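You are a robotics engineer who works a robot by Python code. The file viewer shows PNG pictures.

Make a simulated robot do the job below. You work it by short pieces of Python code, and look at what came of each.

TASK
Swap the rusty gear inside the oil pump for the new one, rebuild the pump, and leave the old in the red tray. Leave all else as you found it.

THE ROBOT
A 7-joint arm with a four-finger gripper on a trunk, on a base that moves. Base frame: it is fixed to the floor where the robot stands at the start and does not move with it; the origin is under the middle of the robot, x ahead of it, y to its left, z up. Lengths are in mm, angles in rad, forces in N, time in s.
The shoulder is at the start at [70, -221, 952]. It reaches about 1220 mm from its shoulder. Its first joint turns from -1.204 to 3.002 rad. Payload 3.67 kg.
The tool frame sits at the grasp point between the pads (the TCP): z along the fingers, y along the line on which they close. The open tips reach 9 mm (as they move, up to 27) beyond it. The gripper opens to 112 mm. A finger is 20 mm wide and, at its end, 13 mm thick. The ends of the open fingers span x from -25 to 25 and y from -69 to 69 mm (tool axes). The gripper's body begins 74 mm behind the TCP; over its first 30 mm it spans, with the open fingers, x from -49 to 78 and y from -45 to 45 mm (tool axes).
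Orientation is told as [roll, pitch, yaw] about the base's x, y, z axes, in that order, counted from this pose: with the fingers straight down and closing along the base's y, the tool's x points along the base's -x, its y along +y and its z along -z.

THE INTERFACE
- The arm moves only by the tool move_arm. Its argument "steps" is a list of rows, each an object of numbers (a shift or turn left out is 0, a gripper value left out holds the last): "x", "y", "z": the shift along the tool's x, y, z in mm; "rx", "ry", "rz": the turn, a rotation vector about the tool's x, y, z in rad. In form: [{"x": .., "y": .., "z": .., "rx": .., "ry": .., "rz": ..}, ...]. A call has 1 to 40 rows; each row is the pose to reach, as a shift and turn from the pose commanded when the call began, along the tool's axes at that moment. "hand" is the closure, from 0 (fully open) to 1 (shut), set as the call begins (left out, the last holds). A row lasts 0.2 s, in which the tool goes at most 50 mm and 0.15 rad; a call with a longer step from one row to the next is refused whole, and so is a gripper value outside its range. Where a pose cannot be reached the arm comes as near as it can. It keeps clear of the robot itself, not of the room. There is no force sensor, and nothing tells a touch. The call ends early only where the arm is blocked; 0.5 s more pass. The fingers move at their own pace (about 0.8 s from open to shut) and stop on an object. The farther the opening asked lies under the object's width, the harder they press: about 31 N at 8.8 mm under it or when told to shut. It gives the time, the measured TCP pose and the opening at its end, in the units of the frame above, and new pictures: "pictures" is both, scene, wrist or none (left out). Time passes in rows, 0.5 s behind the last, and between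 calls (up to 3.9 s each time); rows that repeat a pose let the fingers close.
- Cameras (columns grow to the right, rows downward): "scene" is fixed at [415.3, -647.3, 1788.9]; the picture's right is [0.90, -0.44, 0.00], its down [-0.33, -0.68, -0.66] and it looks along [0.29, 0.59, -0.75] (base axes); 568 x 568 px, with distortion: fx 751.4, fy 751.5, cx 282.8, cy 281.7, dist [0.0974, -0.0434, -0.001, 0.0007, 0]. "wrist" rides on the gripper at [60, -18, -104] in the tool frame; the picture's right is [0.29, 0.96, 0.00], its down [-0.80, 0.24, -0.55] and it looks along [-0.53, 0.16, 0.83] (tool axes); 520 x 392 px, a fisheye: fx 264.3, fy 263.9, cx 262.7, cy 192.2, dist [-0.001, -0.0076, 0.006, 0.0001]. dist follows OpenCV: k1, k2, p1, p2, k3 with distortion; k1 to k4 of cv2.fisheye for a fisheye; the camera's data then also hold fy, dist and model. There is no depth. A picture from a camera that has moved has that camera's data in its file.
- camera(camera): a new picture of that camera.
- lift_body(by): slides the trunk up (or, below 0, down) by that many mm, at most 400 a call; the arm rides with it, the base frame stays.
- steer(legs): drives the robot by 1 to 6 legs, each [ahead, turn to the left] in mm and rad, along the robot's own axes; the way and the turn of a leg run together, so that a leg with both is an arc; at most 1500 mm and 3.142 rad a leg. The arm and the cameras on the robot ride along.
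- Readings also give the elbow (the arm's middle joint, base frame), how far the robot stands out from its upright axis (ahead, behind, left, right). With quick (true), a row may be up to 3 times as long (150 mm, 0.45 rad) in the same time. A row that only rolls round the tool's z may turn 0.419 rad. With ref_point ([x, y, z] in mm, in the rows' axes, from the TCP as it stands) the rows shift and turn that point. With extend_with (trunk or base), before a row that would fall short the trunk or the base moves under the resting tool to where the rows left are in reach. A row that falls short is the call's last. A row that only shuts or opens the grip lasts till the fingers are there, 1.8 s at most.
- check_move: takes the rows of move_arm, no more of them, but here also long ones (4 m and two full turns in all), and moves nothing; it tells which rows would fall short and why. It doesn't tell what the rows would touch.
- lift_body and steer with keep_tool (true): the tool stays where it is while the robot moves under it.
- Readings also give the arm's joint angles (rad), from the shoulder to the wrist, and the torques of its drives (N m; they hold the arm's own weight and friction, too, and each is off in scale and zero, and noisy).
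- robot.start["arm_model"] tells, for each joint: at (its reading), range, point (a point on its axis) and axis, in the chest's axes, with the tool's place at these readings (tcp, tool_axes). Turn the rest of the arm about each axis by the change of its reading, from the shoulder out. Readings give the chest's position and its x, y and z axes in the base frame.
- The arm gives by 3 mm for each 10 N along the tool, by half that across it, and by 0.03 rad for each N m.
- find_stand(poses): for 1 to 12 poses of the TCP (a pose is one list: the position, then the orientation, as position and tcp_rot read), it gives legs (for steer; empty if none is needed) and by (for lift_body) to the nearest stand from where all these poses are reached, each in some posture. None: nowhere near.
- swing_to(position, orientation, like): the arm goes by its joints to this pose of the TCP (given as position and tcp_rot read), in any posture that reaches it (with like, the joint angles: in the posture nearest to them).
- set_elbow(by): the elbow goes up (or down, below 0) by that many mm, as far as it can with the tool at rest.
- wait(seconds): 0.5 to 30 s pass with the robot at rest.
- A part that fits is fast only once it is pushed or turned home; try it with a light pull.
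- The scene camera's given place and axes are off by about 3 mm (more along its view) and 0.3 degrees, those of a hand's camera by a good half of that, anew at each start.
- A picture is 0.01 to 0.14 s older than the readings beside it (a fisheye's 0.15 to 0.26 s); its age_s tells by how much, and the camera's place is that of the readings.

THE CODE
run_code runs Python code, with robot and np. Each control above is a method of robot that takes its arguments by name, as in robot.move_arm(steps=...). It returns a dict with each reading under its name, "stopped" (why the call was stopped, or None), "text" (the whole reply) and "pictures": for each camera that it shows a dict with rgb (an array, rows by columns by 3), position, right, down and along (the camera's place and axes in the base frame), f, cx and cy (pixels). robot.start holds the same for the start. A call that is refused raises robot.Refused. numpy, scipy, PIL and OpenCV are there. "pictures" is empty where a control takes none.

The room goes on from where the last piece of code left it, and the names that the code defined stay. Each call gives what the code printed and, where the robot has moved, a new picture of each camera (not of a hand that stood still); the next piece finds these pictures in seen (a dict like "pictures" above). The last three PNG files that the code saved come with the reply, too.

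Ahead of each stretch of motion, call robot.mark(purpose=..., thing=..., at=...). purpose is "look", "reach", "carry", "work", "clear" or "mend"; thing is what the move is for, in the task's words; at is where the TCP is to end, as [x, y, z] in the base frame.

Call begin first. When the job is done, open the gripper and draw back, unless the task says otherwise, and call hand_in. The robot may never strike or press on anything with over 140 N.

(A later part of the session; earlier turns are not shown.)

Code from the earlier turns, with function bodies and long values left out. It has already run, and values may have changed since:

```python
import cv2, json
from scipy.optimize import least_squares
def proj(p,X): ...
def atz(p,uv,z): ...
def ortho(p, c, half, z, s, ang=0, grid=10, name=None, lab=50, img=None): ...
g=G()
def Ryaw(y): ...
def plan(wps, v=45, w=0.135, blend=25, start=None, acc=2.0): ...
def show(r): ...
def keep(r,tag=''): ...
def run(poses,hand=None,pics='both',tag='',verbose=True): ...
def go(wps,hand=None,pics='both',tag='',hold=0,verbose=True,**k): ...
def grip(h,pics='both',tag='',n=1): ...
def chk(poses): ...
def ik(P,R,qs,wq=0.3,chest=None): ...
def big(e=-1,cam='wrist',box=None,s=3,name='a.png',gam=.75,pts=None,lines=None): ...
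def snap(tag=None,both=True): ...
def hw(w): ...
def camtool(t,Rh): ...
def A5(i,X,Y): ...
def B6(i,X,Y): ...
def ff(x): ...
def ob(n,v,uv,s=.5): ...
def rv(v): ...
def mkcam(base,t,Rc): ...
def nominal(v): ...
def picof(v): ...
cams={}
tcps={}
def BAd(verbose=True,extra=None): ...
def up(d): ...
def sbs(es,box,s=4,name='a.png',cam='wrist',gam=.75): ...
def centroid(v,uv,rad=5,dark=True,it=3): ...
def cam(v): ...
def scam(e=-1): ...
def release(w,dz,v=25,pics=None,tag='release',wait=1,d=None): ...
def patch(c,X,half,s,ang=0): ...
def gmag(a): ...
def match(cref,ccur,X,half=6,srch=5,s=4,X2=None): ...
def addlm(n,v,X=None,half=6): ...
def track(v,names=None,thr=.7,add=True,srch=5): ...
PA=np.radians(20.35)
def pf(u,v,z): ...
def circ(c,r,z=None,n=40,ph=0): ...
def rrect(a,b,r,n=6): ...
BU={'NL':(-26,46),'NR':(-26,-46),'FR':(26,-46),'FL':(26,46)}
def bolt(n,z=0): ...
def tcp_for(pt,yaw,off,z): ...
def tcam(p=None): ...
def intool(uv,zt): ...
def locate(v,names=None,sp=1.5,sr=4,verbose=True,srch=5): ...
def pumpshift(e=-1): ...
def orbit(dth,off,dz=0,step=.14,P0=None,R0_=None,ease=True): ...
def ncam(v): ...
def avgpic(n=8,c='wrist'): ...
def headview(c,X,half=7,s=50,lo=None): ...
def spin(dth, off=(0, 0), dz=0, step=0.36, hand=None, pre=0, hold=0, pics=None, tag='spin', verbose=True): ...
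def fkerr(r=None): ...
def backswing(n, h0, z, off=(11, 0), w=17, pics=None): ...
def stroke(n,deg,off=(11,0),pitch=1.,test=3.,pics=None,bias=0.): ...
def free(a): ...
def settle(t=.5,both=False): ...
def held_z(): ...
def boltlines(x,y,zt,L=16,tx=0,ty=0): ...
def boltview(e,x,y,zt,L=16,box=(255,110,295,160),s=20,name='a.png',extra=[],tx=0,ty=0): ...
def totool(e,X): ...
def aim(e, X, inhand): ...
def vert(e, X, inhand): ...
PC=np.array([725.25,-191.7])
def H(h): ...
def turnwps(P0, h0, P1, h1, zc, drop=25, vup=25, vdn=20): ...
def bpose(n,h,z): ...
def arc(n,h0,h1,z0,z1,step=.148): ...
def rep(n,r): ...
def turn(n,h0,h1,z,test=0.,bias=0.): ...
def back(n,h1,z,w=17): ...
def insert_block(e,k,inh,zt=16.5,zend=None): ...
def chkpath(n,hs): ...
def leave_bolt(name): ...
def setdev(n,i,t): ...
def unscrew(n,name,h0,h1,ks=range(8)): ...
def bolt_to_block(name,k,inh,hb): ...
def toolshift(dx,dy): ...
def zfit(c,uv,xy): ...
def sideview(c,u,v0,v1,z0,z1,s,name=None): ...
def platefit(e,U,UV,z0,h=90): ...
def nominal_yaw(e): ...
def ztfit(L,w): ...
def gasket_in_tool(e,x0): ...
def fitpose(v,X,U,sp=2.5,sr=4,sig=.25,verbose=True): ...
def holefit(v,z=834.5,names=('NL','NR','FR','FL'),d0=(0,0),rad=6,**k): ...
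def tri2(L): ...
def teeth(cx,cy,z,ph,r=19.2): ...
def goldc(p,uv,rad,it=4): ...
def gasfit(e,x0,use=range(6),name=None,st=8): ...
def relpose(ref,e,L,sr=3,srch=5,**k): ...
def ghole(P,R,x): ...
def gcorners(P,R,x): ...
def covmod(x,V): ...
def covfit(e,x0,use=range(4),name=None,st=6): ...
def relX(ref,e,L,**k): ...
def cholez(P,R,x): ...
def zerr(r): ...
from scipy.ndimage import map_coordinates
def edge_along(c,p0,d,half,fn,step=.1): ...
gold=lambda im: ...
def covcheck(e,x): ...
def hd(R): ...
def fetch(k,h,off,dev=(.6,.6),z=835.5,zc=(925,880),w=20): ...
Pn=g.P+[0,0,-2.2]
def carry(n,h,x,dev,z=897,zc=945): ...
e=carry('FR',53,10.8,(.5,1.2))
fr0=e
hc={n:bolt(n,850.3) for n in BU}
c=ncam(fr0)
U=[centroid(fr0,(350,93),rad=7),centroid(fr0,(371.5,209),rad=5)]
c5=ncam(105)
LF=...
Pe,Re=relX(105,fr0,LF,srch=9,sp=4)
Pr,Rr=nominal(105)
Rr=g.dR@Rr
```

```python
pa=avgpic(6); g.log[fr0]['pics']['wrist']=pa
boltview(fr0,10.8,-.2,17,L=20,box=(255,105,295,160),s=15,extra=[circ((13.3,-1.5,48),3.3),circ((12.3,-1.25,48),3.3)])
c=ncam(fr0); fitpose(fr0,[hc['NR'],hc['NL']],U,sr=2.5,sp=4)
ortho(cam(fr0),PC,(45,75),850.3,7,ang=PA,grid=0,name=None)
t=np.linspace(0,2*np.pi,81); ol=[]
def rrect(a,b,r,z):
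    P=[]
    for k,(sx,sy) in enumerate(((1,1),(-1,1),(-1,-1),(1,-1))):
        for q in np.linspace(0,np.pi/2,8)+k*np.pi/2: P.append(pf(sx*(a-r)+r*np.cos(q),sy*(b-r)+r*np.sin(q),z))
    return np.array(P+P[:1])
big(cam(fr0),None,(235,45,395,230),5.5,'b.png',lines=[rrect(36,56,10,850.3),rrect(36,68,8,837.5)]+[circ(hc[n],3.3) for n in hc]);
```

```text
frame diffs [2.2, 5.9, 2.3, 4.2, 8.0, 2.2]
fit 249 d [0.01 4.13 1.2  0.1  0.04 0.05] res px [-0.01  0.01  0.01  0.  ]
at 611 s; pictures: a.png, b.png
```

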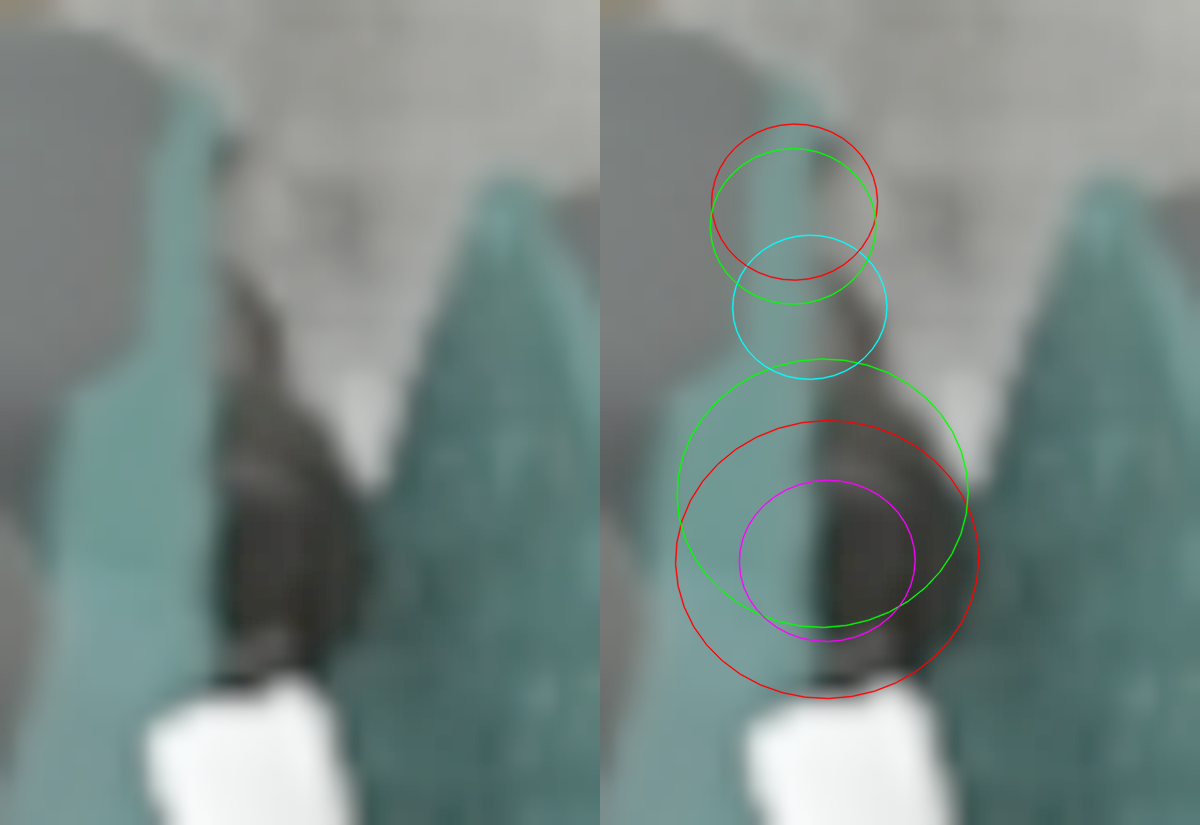

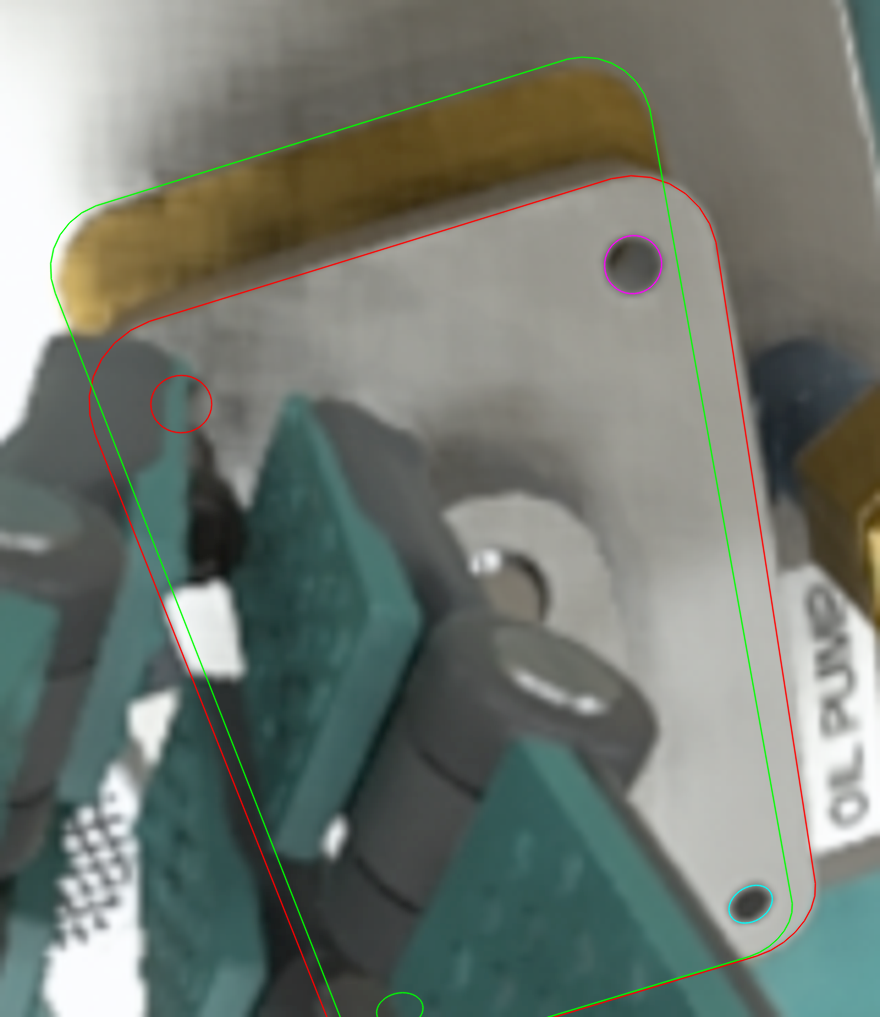

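```python
def covloc(e,names,pred=None,rad=None,sr=2.5,zc=850.3):
    c=ncam(e); X=[];U=[]
    for n in names:
        x=bolt(n,zc); u=proj(c,x-(np.zeros(3) if pred is None else np.array(pred))); r=3.3*264/np.linalg.norm(x-c['position'])
        u=centroid(e,u,rad=r+3); u=centroid(e,u,rad=r+1.3); X.append(x); U.append(u)
    return fitpose(e,X,U,sr=sr,sp=4)
Pn=g.P+g.R@np.array([2.3,-1.2,3.0])
go([(Pn,None,3)],pics=None,tag='bolt at hole',acc=1.); e=settle(); fr1=e
d=covloc(e,('NR','NL'),(0,3.8,1)); t=totool(e,hc['FR']); print(t)
boltview(e,10.8,-.2,17,L=20,box=(255,105,295,160),s=15,extra=[circ(t,3.3)])
```

```text
[250] bolt at hole t 612.4 P [ 770.  -219.3  894.7] err [ 1.48 -0.17  0.7 ] rerr(mrad) [-0.38  2.2  -3.2 ] w 9.6 stop None 
   q [2.225, 0.7, 0.96, 1.693, -1.1, -1.384, -0.482] tau [46.73, -11.77, 15.89, -8.19, 0.08, 0.21, 0.15] chest z 952.9
fit 251 d [-1.36  4.25 -1.48  0.56  0.17 11.08] res px [-0.21  0.05  0.41 -0.04]
[10.79 -1.55 42.25]
at 613 s; pictures: scene, wrist, a.png
```

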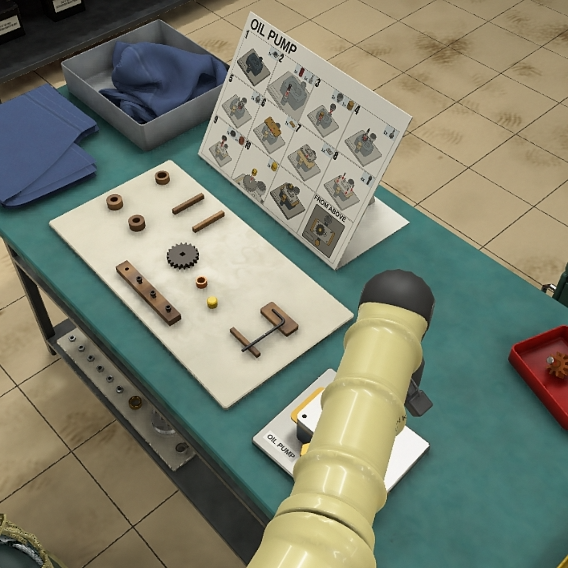

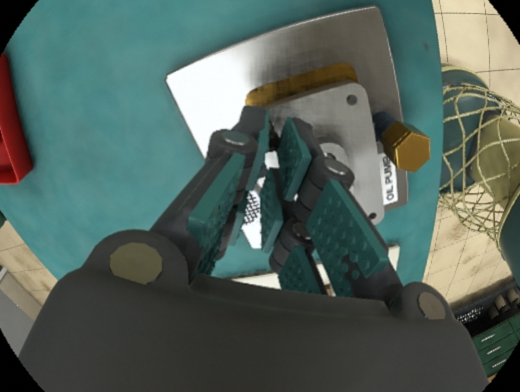

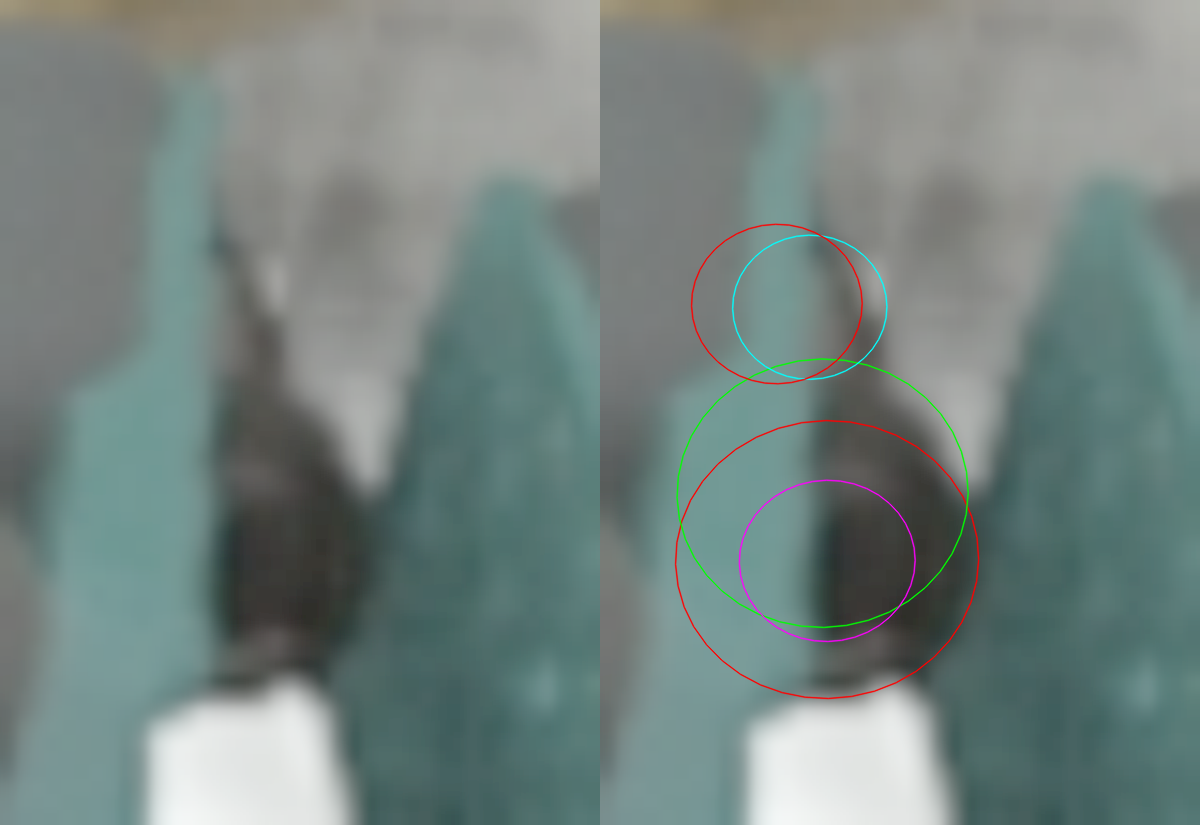

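```python
def relC(ref,e,L,pred=(0,0,0),srch=6,sr=3,thr=.8,verbose=True):
    cr=cam(ref); ce=ncam(e); ce['position']=ce['position']+np.array(pred); X=[];U=[];S=[]
    for x,h in L:
        u,s_=match(cr,ce,x,h,srch,4); S.append(round(s_,2))
        if u is not None and s_>thr: X.append(x);U.append(u)
    if verbose: print('scores',S)
    return fitpose(e,X,U,sr=sr,sp=4,verbose=verbose)
c=cam(fr0)
LFR=[(atz(c,(168,73),794),12),(atz(c,(374,5),794),8),(hc['NR'],6),(atz(c,(408,143),852),19),(atz(c,(390,185),795),12),(atz(c,(250,88),837.3),5),(atz(c,(348,61),837.3),5)]
relC(fr0,fr1,LFR,(0,3.5,.5)); t=totool(fr1,hc['FR']); print(t)
boltview(fr1,10.8,-.2,17,L=20,box=(255,105,295,160),s=15,extra=[circ(t,3.3)])
```

```text
scores [0.98, 0.93, 0.98, 0.9, 0.99, 0.94, 0.95]
fit 251 d [-0.63  3.49 -0.32  3.11 -1.89 -1.21] res px [-0.13 -0.09 -4.81  2.72  0.01 -0.07  0.14  0.19  0.16 -0.14  0.   -0.24  0.03  0.12]
[10.38 -0.72 43.38]
at 613 s; pictures: a.png
```

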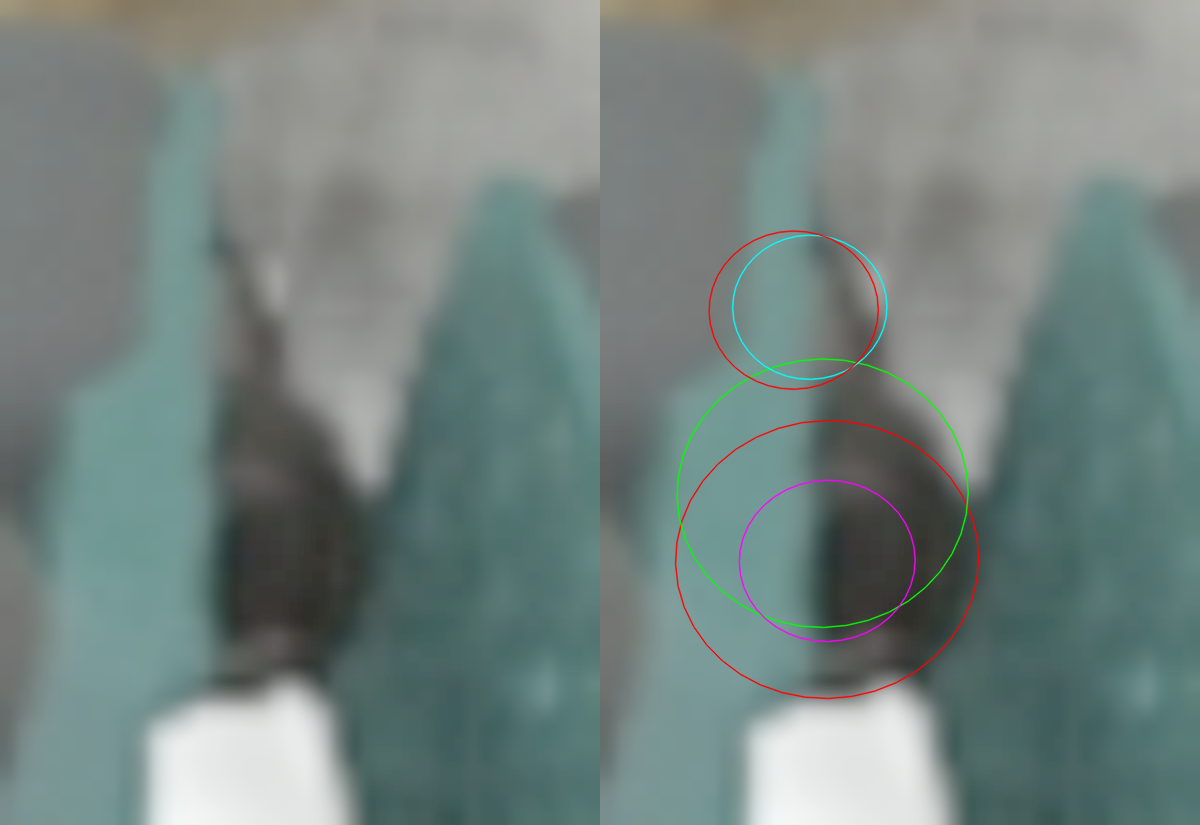

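```python
robot.mark(purpose='work',thing='bolt',at=[float(g.P[0]),float(g.P[1]),877.])
Pn=g.P+g.R@np.array([0,-.35,0])
r=go([(np.r_[Pn[:2],887],None,2.5)],pics=None,tag='bolt entering',acc=1.)
if zerr(r)<2.2:
    r=go([(np.r_[Pn[:2],876],None,3)],pics=None,tag='bolt to thread',acc=1.)
e=settle(); fr2=e
relC(fr0,e,[LFR[0]]+LFR[2:],(0,3.5,.5)); t=totool(e,hc['FR']); print(t)
boltview(e,10.8,-.2,17,L=20,box=(255,105,295,160),s=15,extra=[circ(t,3.3)])
```

```text
[252] bolt entering t 614.1 P [ 769.3 -219.5  887.2] err [ 0.45 -0.27  0.2 ] rerr(mrad) [-0.38  2.2  -3.2 ] w 9.6 stop None 
   q [2.222, 0.7, 0.955, 1.696, -1.105, -1.374, -0.48] tau [47.28, -12.33, 15.52, -8.17, 0.07, 0.1, 0.16] chest z 952.9
[253] bolt to thread t 615.4 P [ 768.9 -218.3  876. ] err [0.05 0.93 0.  ] rerr(mrad) [-0.67  1.25 -2.2 ] w 9.6 stop None 
   q [2.213, 0.7, 0.946, 1.705, -1.112, -1.356, -0.476] tau [47.16, -11.41, 14.76, -7.67, 0.44, -0.52, 0.17] chest z 952.9
scores [0.99, 0.95, 0.79, 0.82, 0.87, 0.96]
fit 254 d [-0.75  4.26 -0.23  0.39 -1.41  0.83] res px [-0.01 -0.01  0.08 -0.11 -0.06  0.01  0.02  0.14 -0.05 -0.02]
[11.01 -0.68 25.5 ]
at 616 s; pictures: scene, wrist, a.png
```

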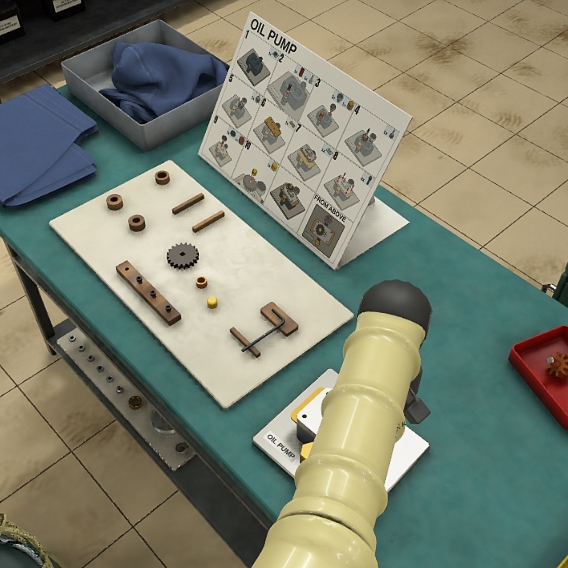

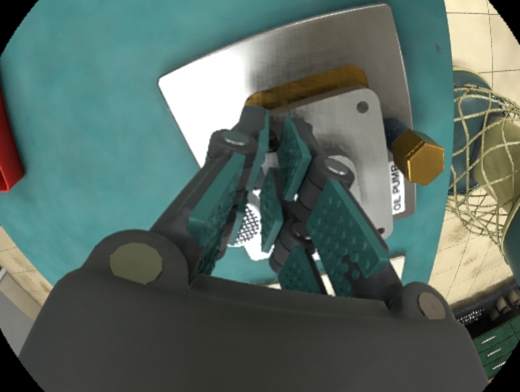

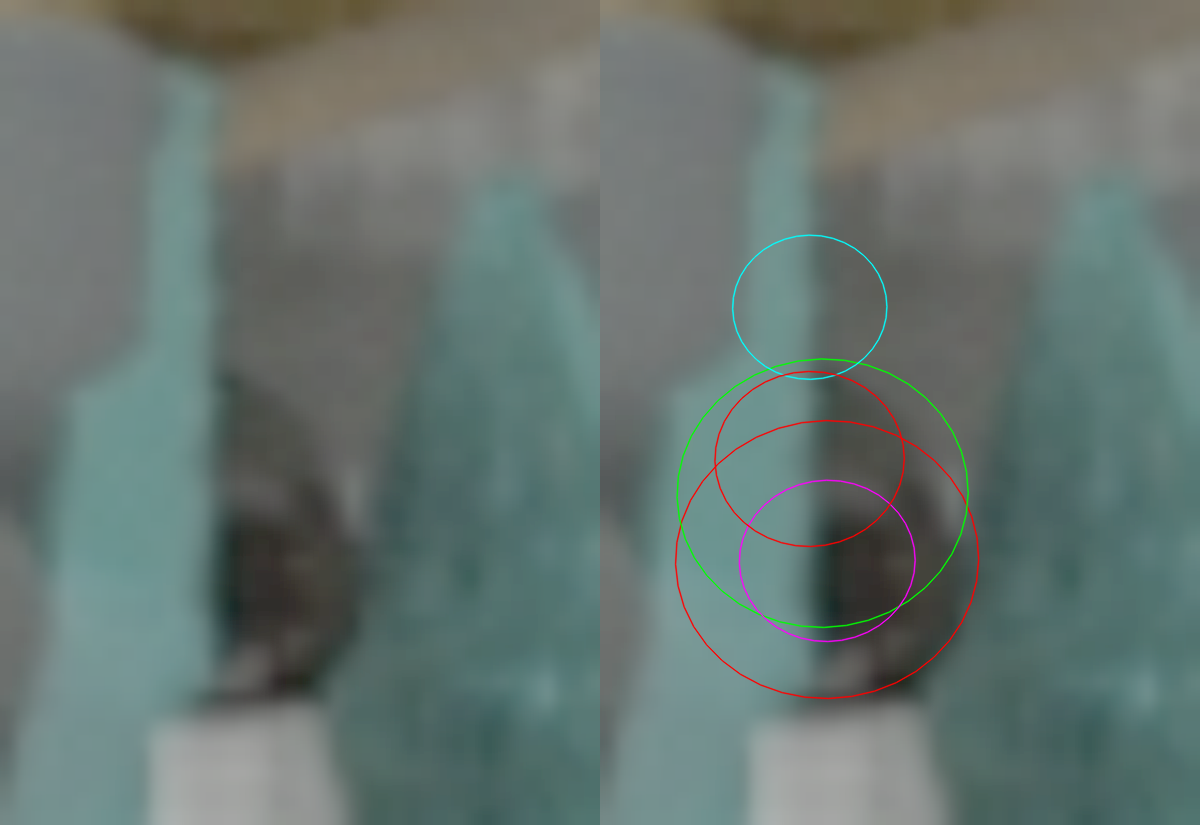

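```python
robot.mark(purpose='clear',thing='bolt',at=[float(g.P[0]),float(g.P[1]),900.])
frP=g.P.copy()
release(19,22,v=12,pics=None,tag='FR loose'); e=settle(both=True); fr3=e
relC(fr0,e,[LFR[0]]+LFR[2:],(0,3.5,.5)); t=totool(e,bolt('FR',860.3)); print(t)
boltview(e,t[0],t[1],t[2],L=4,box=(250,100,290,150),s=15)
```

```text
[255] FR loose t 617.4 P [ 768.7 -219.   897.2] err [-0.15  0.23 -0.8 ] rerr(mrad) [ 1.25  0.67 -2.2 ] w 18.7 stop None 
   q [2.229, 0.702, 0.965, 1.689, -1.098, -1.389, -0.485] tau [45.76, -12.53, 15.23, -8.85, 0.0, 0.25, 0.21] chest z 951.4
scores [0.98, 0.98, 0.93, 0.98, 0.91, 0.97]
fit 256 d [-0.3   3.64 -0.64  0.92 -0.68 -0.01] res px [-0.1   0.15 -0.09 -0.01  0.04  0.06  0.01 -0.02  0.17 -0.47 -0.03  0.11]
[10.52 -0.1  37.08]
at 618 s; pictures: scene, wrist, a.png
```

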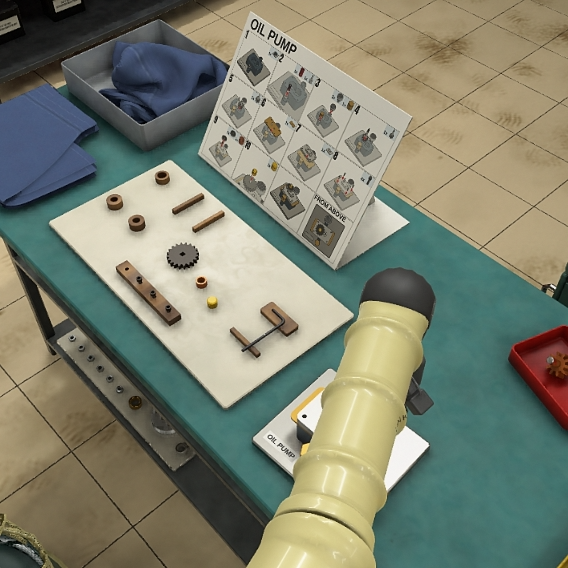

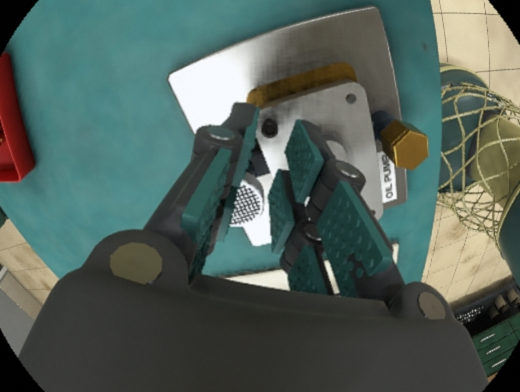

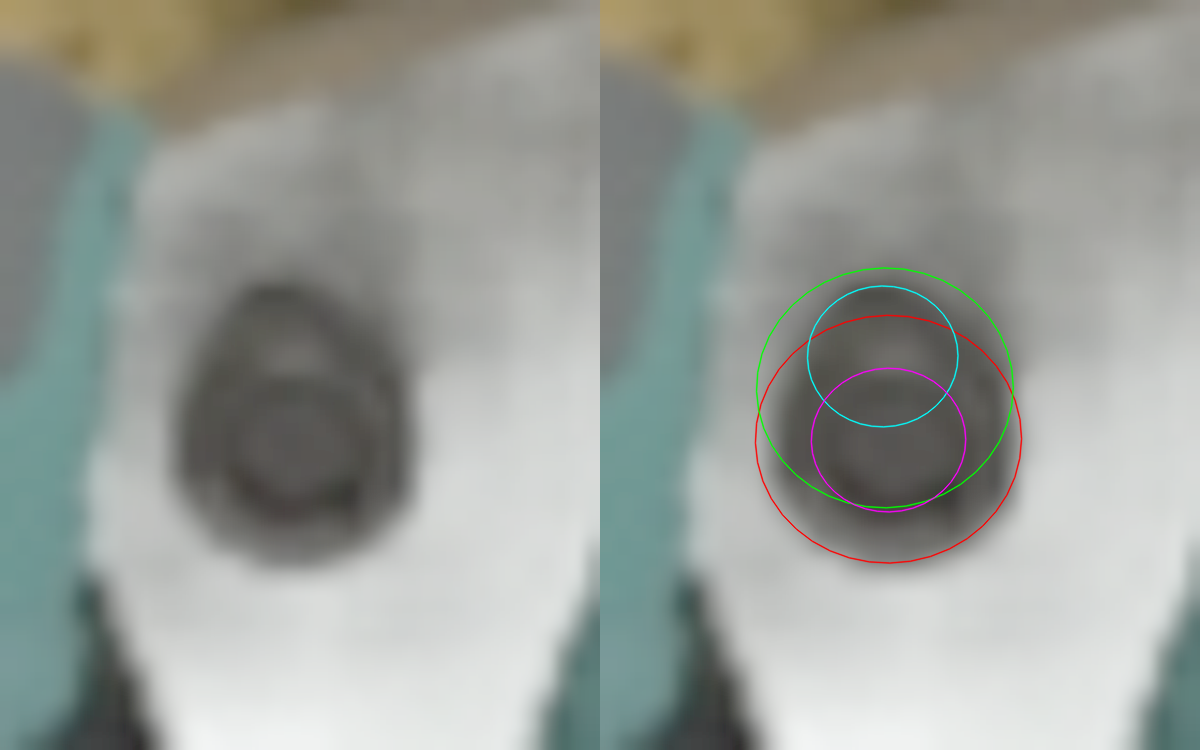

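```python
e=fetch(3,135,10.8,z=834); b3=e
boltview(e,10.8,-.2,17.5,L=4,box=(250,110,300,165),s=12)
```

```text
[257] at bolt3 t 621.8 P [554.  228.2 835.3] err [ 0.72 -0.5   1.3 ] rerr(mrad) [-5.87  1.59  1.63] w 19.9 stop None 
   q [2.059, 0.089, 1.304, 1.826, -1.133, -1.267, -1.114] tau [46.16, 6.29, 15.35, -7.13, 0.02, 0.17, 0.24] chest z 950.8
at 622 s; pictures: scene, wrist, a.png
```

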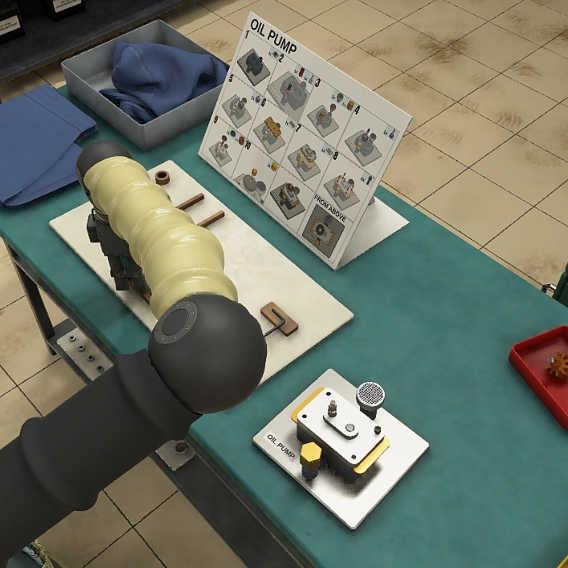

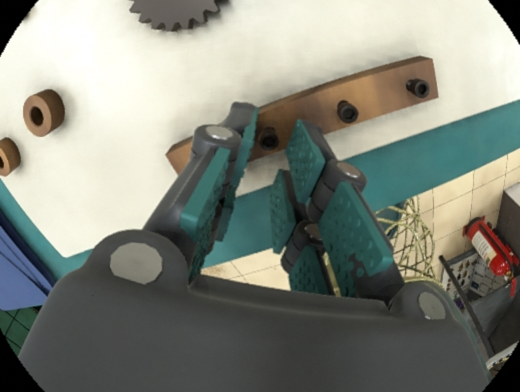

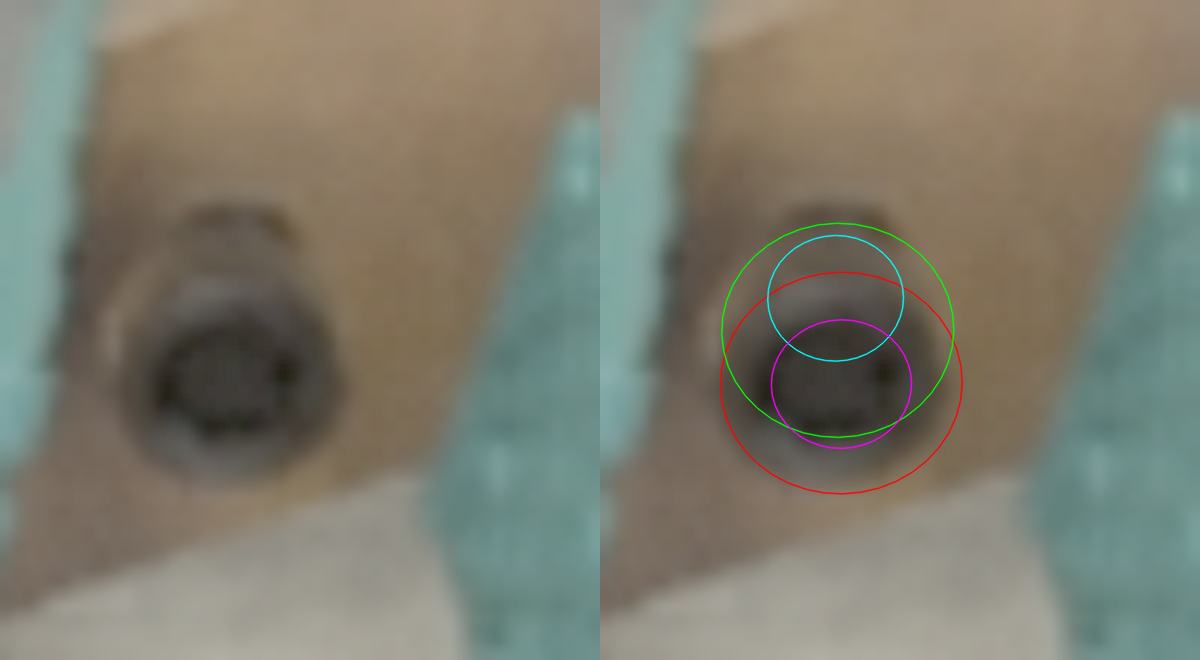

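```python
grip(1,pics=None,tag='grip bolt',n=2)
robot.mark(purpose='carry',thing='bolt',at=bpose('FL',53,878)[0].tolist() if False else tcp_for(bolt('NL')[:2],H(205),(11,0),878)[0].tolist())
go([(g.P+[0,0,30],None,12)],pics=None,tag='bolt up',acc=1.5); e=settle(); b3u=e
boltview(e,10.8,-.2,17,L=20,box=(250,110,300,165),s=12)
print(robot.start['arm_model'][6] if isinstance(robot.start['arm_model'],list) else robot.start['arm_model'].keys())
def carrywp(n,h,x,dev,z=897,zc=945):
    Pb,Rb=tcp_for(bolt(n)[:2]-dev,H(h),(x,-.2),z)
    P0=g.P.copy(); h0=g.head; d=Pb-P0; d[2]=0
    return [(P0+d*.15+[0,0,(zc-P0[2])*.8],Ryaw(H(h0+(h-h0)*.15))),(np.r_[(P0+d*.55)[:2],zc],Ryaw(H(h0+(h-h0)*.55))),(np.r_[Pb[:2],zc],Rb),(Pb,Rb,18)]
p=plan(carrywp('NL',205,10.8,(0,3))); chk(p+[(p[-1][0]-[0,0,22],p[-1][1])])
```

```text
[259] grip bolt t 623.1 P [554.2 228.  835.6] err [ 0.92 -0.7   1.6 ] rerr(mrad) [-4.05  0.76  1.63] w 10.1 stop None 
   q [2.059, 0.091, 1.306, 1.826, -1.133, -1.267, -1.114] tau [44.94, 5.51, 15.75, -8.72, 0.05, 0.05, 0.27] chest z 950.8
[260] bolt up t 624.2 P [553.9 226.8 865.9] err [ 0.62 -1.9   1.9 ] rerr(mrad) [-4.05  0.76  1.63] w 10.1 stop None 
   q [2.091, 0.098, 1.326, 1.813, -1.093, -1.295, -1.133] tau [44.09, 5.79, 15.91, -8.75, 0.14, -0.03, 0.08] chest z 950.8
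dict_keys(['at', 'range', 'point', 'axis', 'slides', 'tcp', 'tool_axes'])
every row is in reach
at 625 s; pictures: scene, wrist, a.png
```

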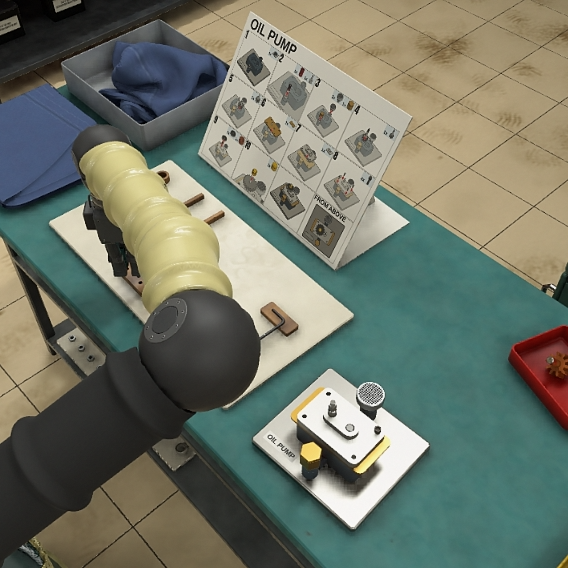

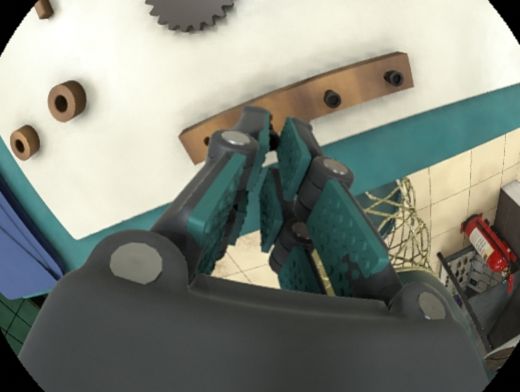

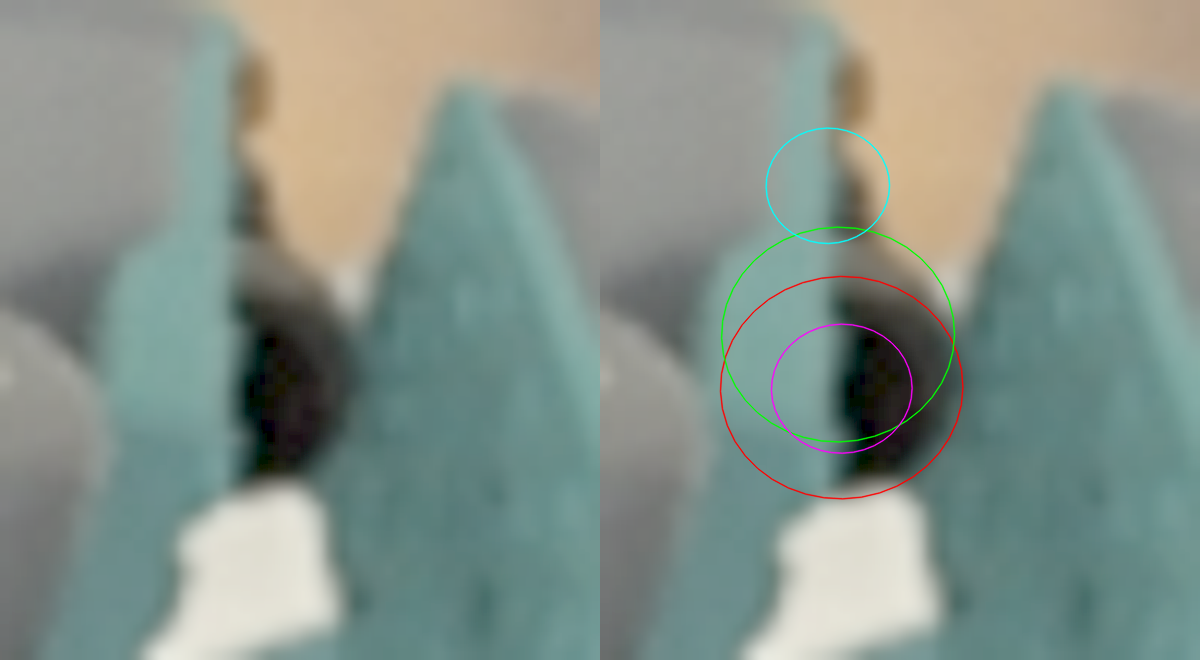

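```python
print(robot.start['arm_model']['range'])
run(p,None,None,'over NL'); g.head=205; e=settle(both=True); nl0=e
c=ncam(e); big(c,None,(130,0,500,260),2.8,'a.png',lines=[circ(hc[n],3.3) for n in hc]);
```

```text
[[-1.15192, 2.96706], [-0.40143, 2.56563], [-2.56563, 2.56563], [0.03491, 2.51327], [-2.86234, 2.86234], [-2.00713, 2.00713], [-3.00197, 3.00197]]
[262] over NL t 628.3 P [ 678.  -169.8  896.7] err [ 0.57 -1.36 -0.3 ] rerr(mrad) [-2.84  2.81 -0.91] w 10.1 stop None 
   q [1.96, 0.817, 1.421, 1.922, -1.276, -1.613, -2.843] tau [43.96, -8.44, 17.58, -5.9, 0.31, 0.02, 0.01] chest z 950.7
at 629 s; pictures: scene, wrist, a.png
```

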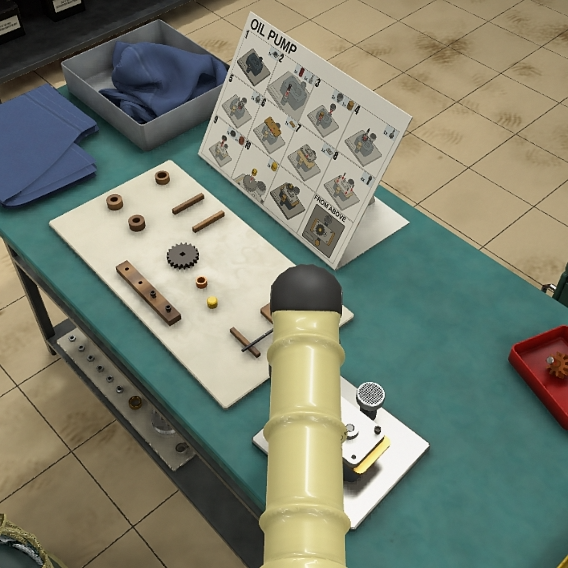

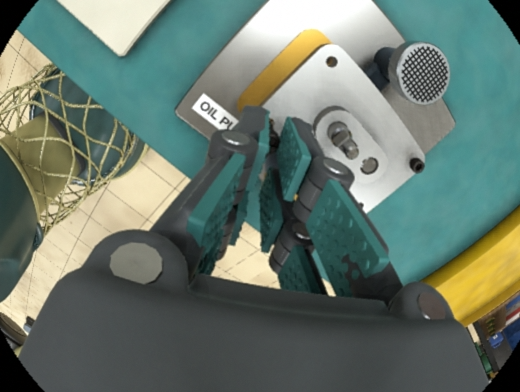

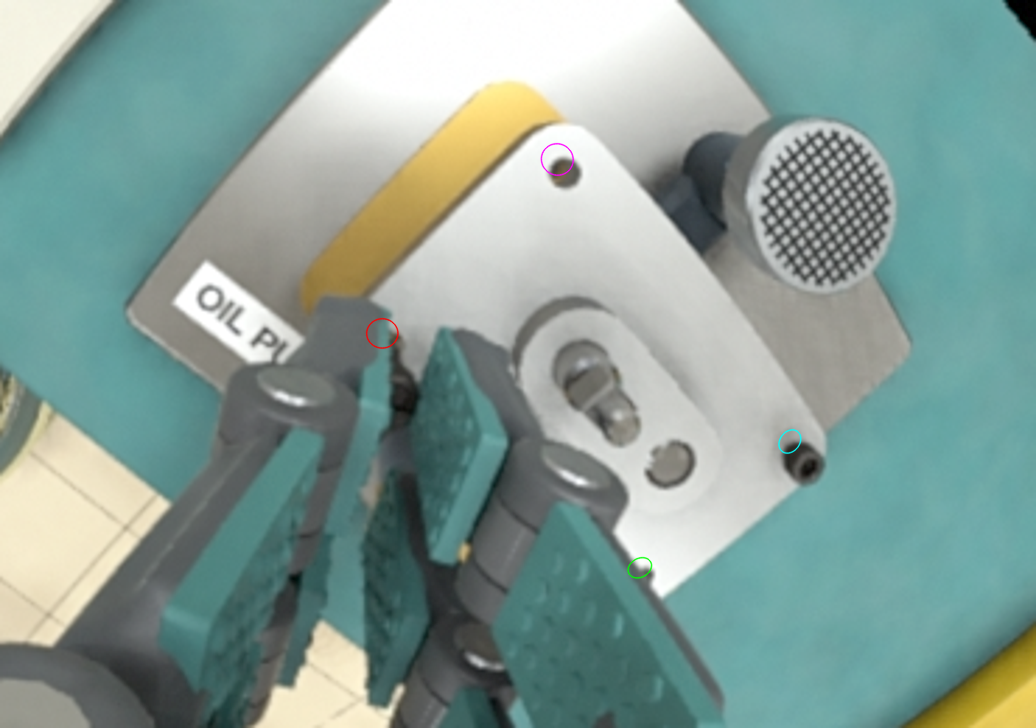

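```python
MASK=np.zeros((392,520),np.uint8)
cv2.fillPoly(MASK,[np.array([(195,122),(228,120),(232,98),(268,100),(284,113),(308,116),(328,152),(362,158),(368,185),(398,250),(398,290),(520,290),(520,392),(0,392),(0,330),(100,235),(155,215),(190,150)])],1)
def outline_samples():
    S=[]
    for v in np.arange(-44,45,5.5):
        for s in (1,-1): S.append((pf(36*s,v,850.3),pf(s,0,0)-pf(0,0,0)))
    for u in np.arange(-25,26,4.5):
        for s in (1,-1): S.append((pf(u,56*s,850.3),pf(0,s,0)-pf(0,0,0)))
    return S
OS=outline_samples()
def edgeloc(e,holes=(),pred=(0,0,0),name=None,box=(130,0,500,260),s=2.8,extra=[],verbose=True,first=4.):
    P0,R0_=nominal(e); R0_=g.dR@R0_; base=picof(e); im=cv2.GaussianBlur(base['rgb'].astype(np.float32),(0,0),.7)
    def mk(d): R=rv(d[3:])@R0_; return mkcam(base,P0+d[:3]+R@g.the,R@g.Rhe),R
    d=np.r_[pred,0,0,0].astype(float)
    for it,sr_ in enumerate((first,2.,1.5)):
        c=mk(d)[0]; HX=[];HU=[]
        for n in holes:
            x=hc[n]; u=proj(c,x); r=3.3*264/np.linalg.norm(x-c['position']); u=centroid(e,u,rad=r+sr_*.8); HX.append(x); HU.append(u)
        if it==0 and HX:
            d=least_squares(lambda q:np.r_[((proj(mk(q)[0],np.array(HX))-HU)/.3).ravel(),(q[:3]-d[:3])/[3,3,1],q[3:]/2],d).x; c=mk(d)[0]; sr_=2.5
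        E=[]
        for x,nv in OS:
            u=proj(c,x); tv=np.array([-nv[1],nv[0],0]); t2=proj(c,x+tv*.5)-u; t2/=np.linalg.norm(t2); n2=np.array([-t2[1],t2[0]])
            if n2@(proj(c,x+nv*.5)-u)<0: n2=-n2
            if not(6<u[0]<514 and 6<u[1]<386) or MASK[int(u[1]),int(u[0])]: continue
            t=np.arange(-sr_-1,sr_+1.01,.25); a=0
            for k in (-1.5,0,1.5):
                q=u+t[:,None]*n2+k*t2; a=a+np.stack([map_coordinates(im[...,ch],[q[:,1],q[:,0]],order=1) for ch in range(3)],1)/3
            gm=np.linalg.norm(a[8:]-a[:-8],axis=1); i=gm.argmax()
            if gm[i]<28 or i in (0,len(gm)-1): continue
            E.append((x,n2,u+n2*t[4+i]))
        EX=np.array([q[0] for q in E]); EN=np.array([q[1] for q in E]); EU=np.array([q[2] for q in E])
        def f(q):
            cc=mk(q)[0]; r=[((proj(cc,EX)-EU)*EN).sum(1)/.6]
            if HX: r.append(((proj(cc,np.array(HX))-HU)/.2).ravel())
            return np.concatenate(r+[q[:3]/[4,4,1.5],q[3:]/2.5])
        so=least_squares(f,d,loss='soft_l1'); d=so.x
    cams[e],R=mk(d); tcps[e]=(P0+d[:3],R)
    if verbose: print('edgeloc',e,'d',d.round(2),'n',len(E),'edge rms px',(so.fun[:len(E)].std()*.6).round(2),'holes',(so.fun[len(E):-6]*.2).round(2))
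    if name: big(cam(e),None,box,s,name,lines=[rrect(36,56,10,850.3)]+[circ(hc[n],3.3) for n in hc]+extra)
    return d
for e_,h_,p_ in ((fr0,('NR',),(0,4,1)),(fr1,('NR',),(0,3.5,0)),(fr3,('NR',),(0,3.5,0))):
    sv=(cams[e_],tcps[e_]); edgeloc(e_,h_,p_); print(totool(e_,hc['FR'])); cams[e_],tcps[e_]=sv
edgeloc(nl0,('FL',),(0,2.5,0),name='a.png'); t=totool(nl0,hc['NL']); print(t)
boltview(nl0,10.8,-.2,18.5,L=20,box=(255,105,295,160),s=15,extra=[circ(t,3.3)],name='b.png')
```

```text
edgeloc 249 d [-0.22  4.21  0.29 -0.15  0.05 -1.21] n 27 edge rms px 0.16 holes [0.05 0.06]
[13.32 -1.77 47.04]
edgeloc 251 d [-0.64  3.64 -0.85 -0.06 -0.36 -0.4 ] n 25 edge rms px 0.18 holes [ 0.13 -0.05]
[10.37 -0.78 42.88]
edgeloc 256 d [-0.14  3.6  -0.75 -0.24 -0.42 -1.13] n 26 edge rms px 0.22 holes [ 0.12 -0.04]
[10.46  0.05 46.99]
edgeloc 263 d [-0.05  2.94 -0.88 -0.09  0.27  1.26] n 34 edge rms px 0.13 holes [-0.06 -0.09]
[11.04 -0.23 45.78]
at 629 s; pictures: a.png, b.png
```

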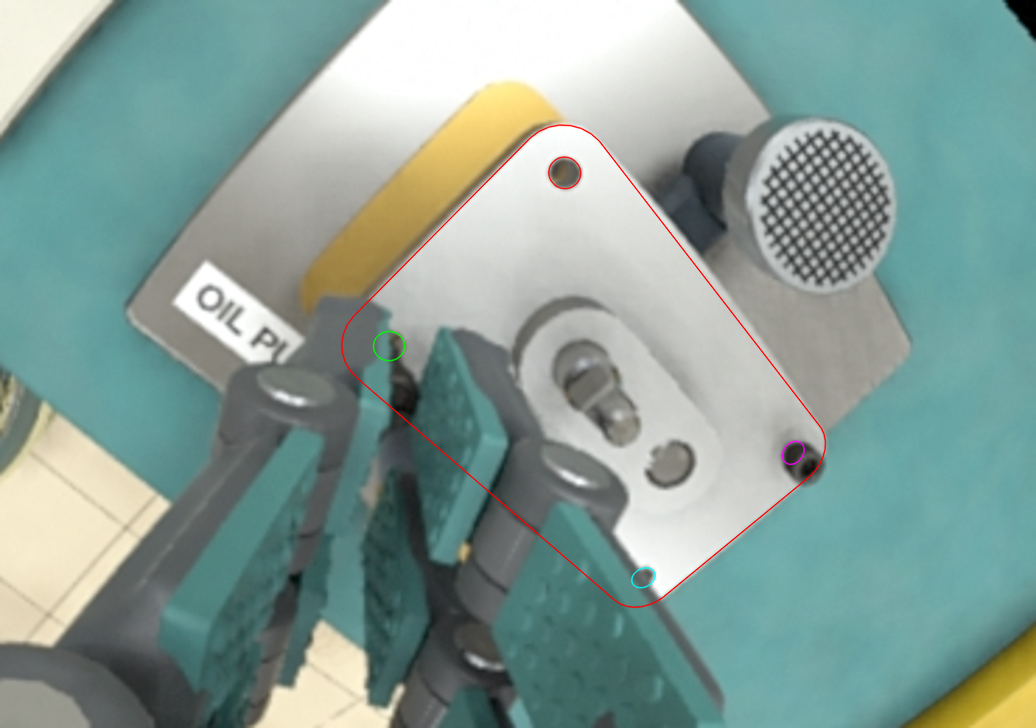

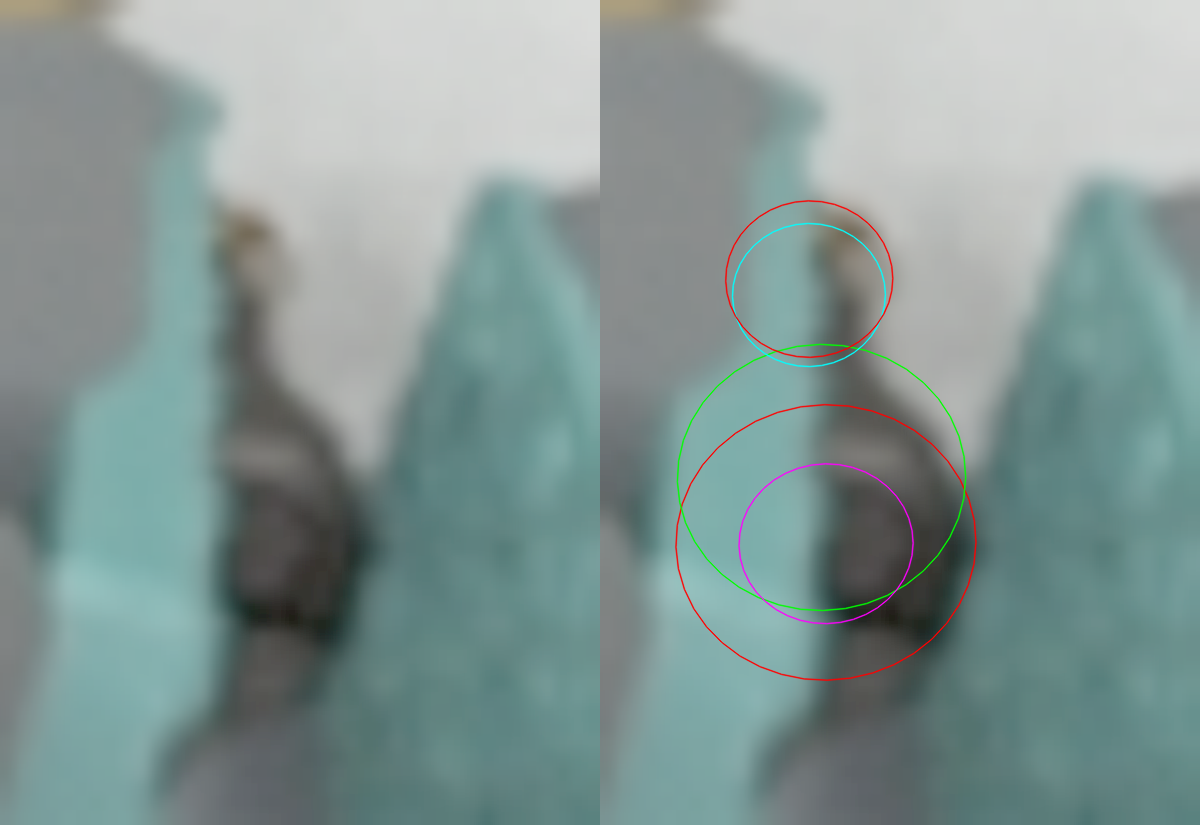

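```python
robot.mark(purpose='work',thing='bolt',at=[float(g.P[0]),float(g.P[1]),877.])
Pn=g.P+g.R@np.array([.1,.3,0])
r=go([(np.r_[Pn[:2],888],None,2.5)],pics=None,tag='bolt entering',acc=1.)
if zerr(r)<2.2:
    r=go([(np.r_[Pn[:2],877.5],None,3)],pics=None,tag='bolt to thread',acc=1.)
e=settle(); nl1=e; show(g.log[e]['r'])
edgeloc(e,('FL',),(0,2.9,0)); t=totool(e,hc['NL']); print(t)
boltview(e,10.8,-.2,18.5,L=20,box=(255,105,295,160),s=15,extra=[circ(t,3.3)])
```

```text
[264] bolt entering t 630.1 P [ 679.  -168.5  889. ] err [1.29 0.08 1.  ] rerr(mrad) [-2.13  2.11  0.09] w 10.1 stop None 
   q [1.955, 0.819, 1.412, 1.925, -1.285, -1.602, -2.843] tau [44.0, -7.56, 17.84, -4.6, 0.01, 0.13, 0.11] chest z 950.7
[265] bolt to thread t 631.6 P [ 677.5 -168.4  877.8] err [-0.21  0.18  0.3 ] rerr(mrad) [-2.13  2.11  0.09] w 10.1 stop None 
   q [1.946, 0.822, 1.401, 1.936, -1.295, -1.585, -2.84] tau [44.65, -6.13, 17.48, -6.47, -0.52, -0.2, 0.06] chest z 950.6
t 632.1 P [ 677.5 -168.4  877.8] err [-0.21  0.18  0.3 ] rerr(mrad) [-1.43  2.82  0.08] w 10.1 stop None 
   q [1.946, 0.82, 1.401, 1.936, -1.295, -1.587, -2.84] tau [45.07, -5.84, 17.46, -6.8, -0.53, -0.23, 0.24] chest z 950.7
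edgeloc 266 d [-0.93  3.39 -1.32 -0.14  0.33  1.81] n 35 edge rms px 0.12 holes [-0.07 -0.08]
[11.17  0.44 25.84]
at 632 s; pictures: scene, wrist, a.png
```

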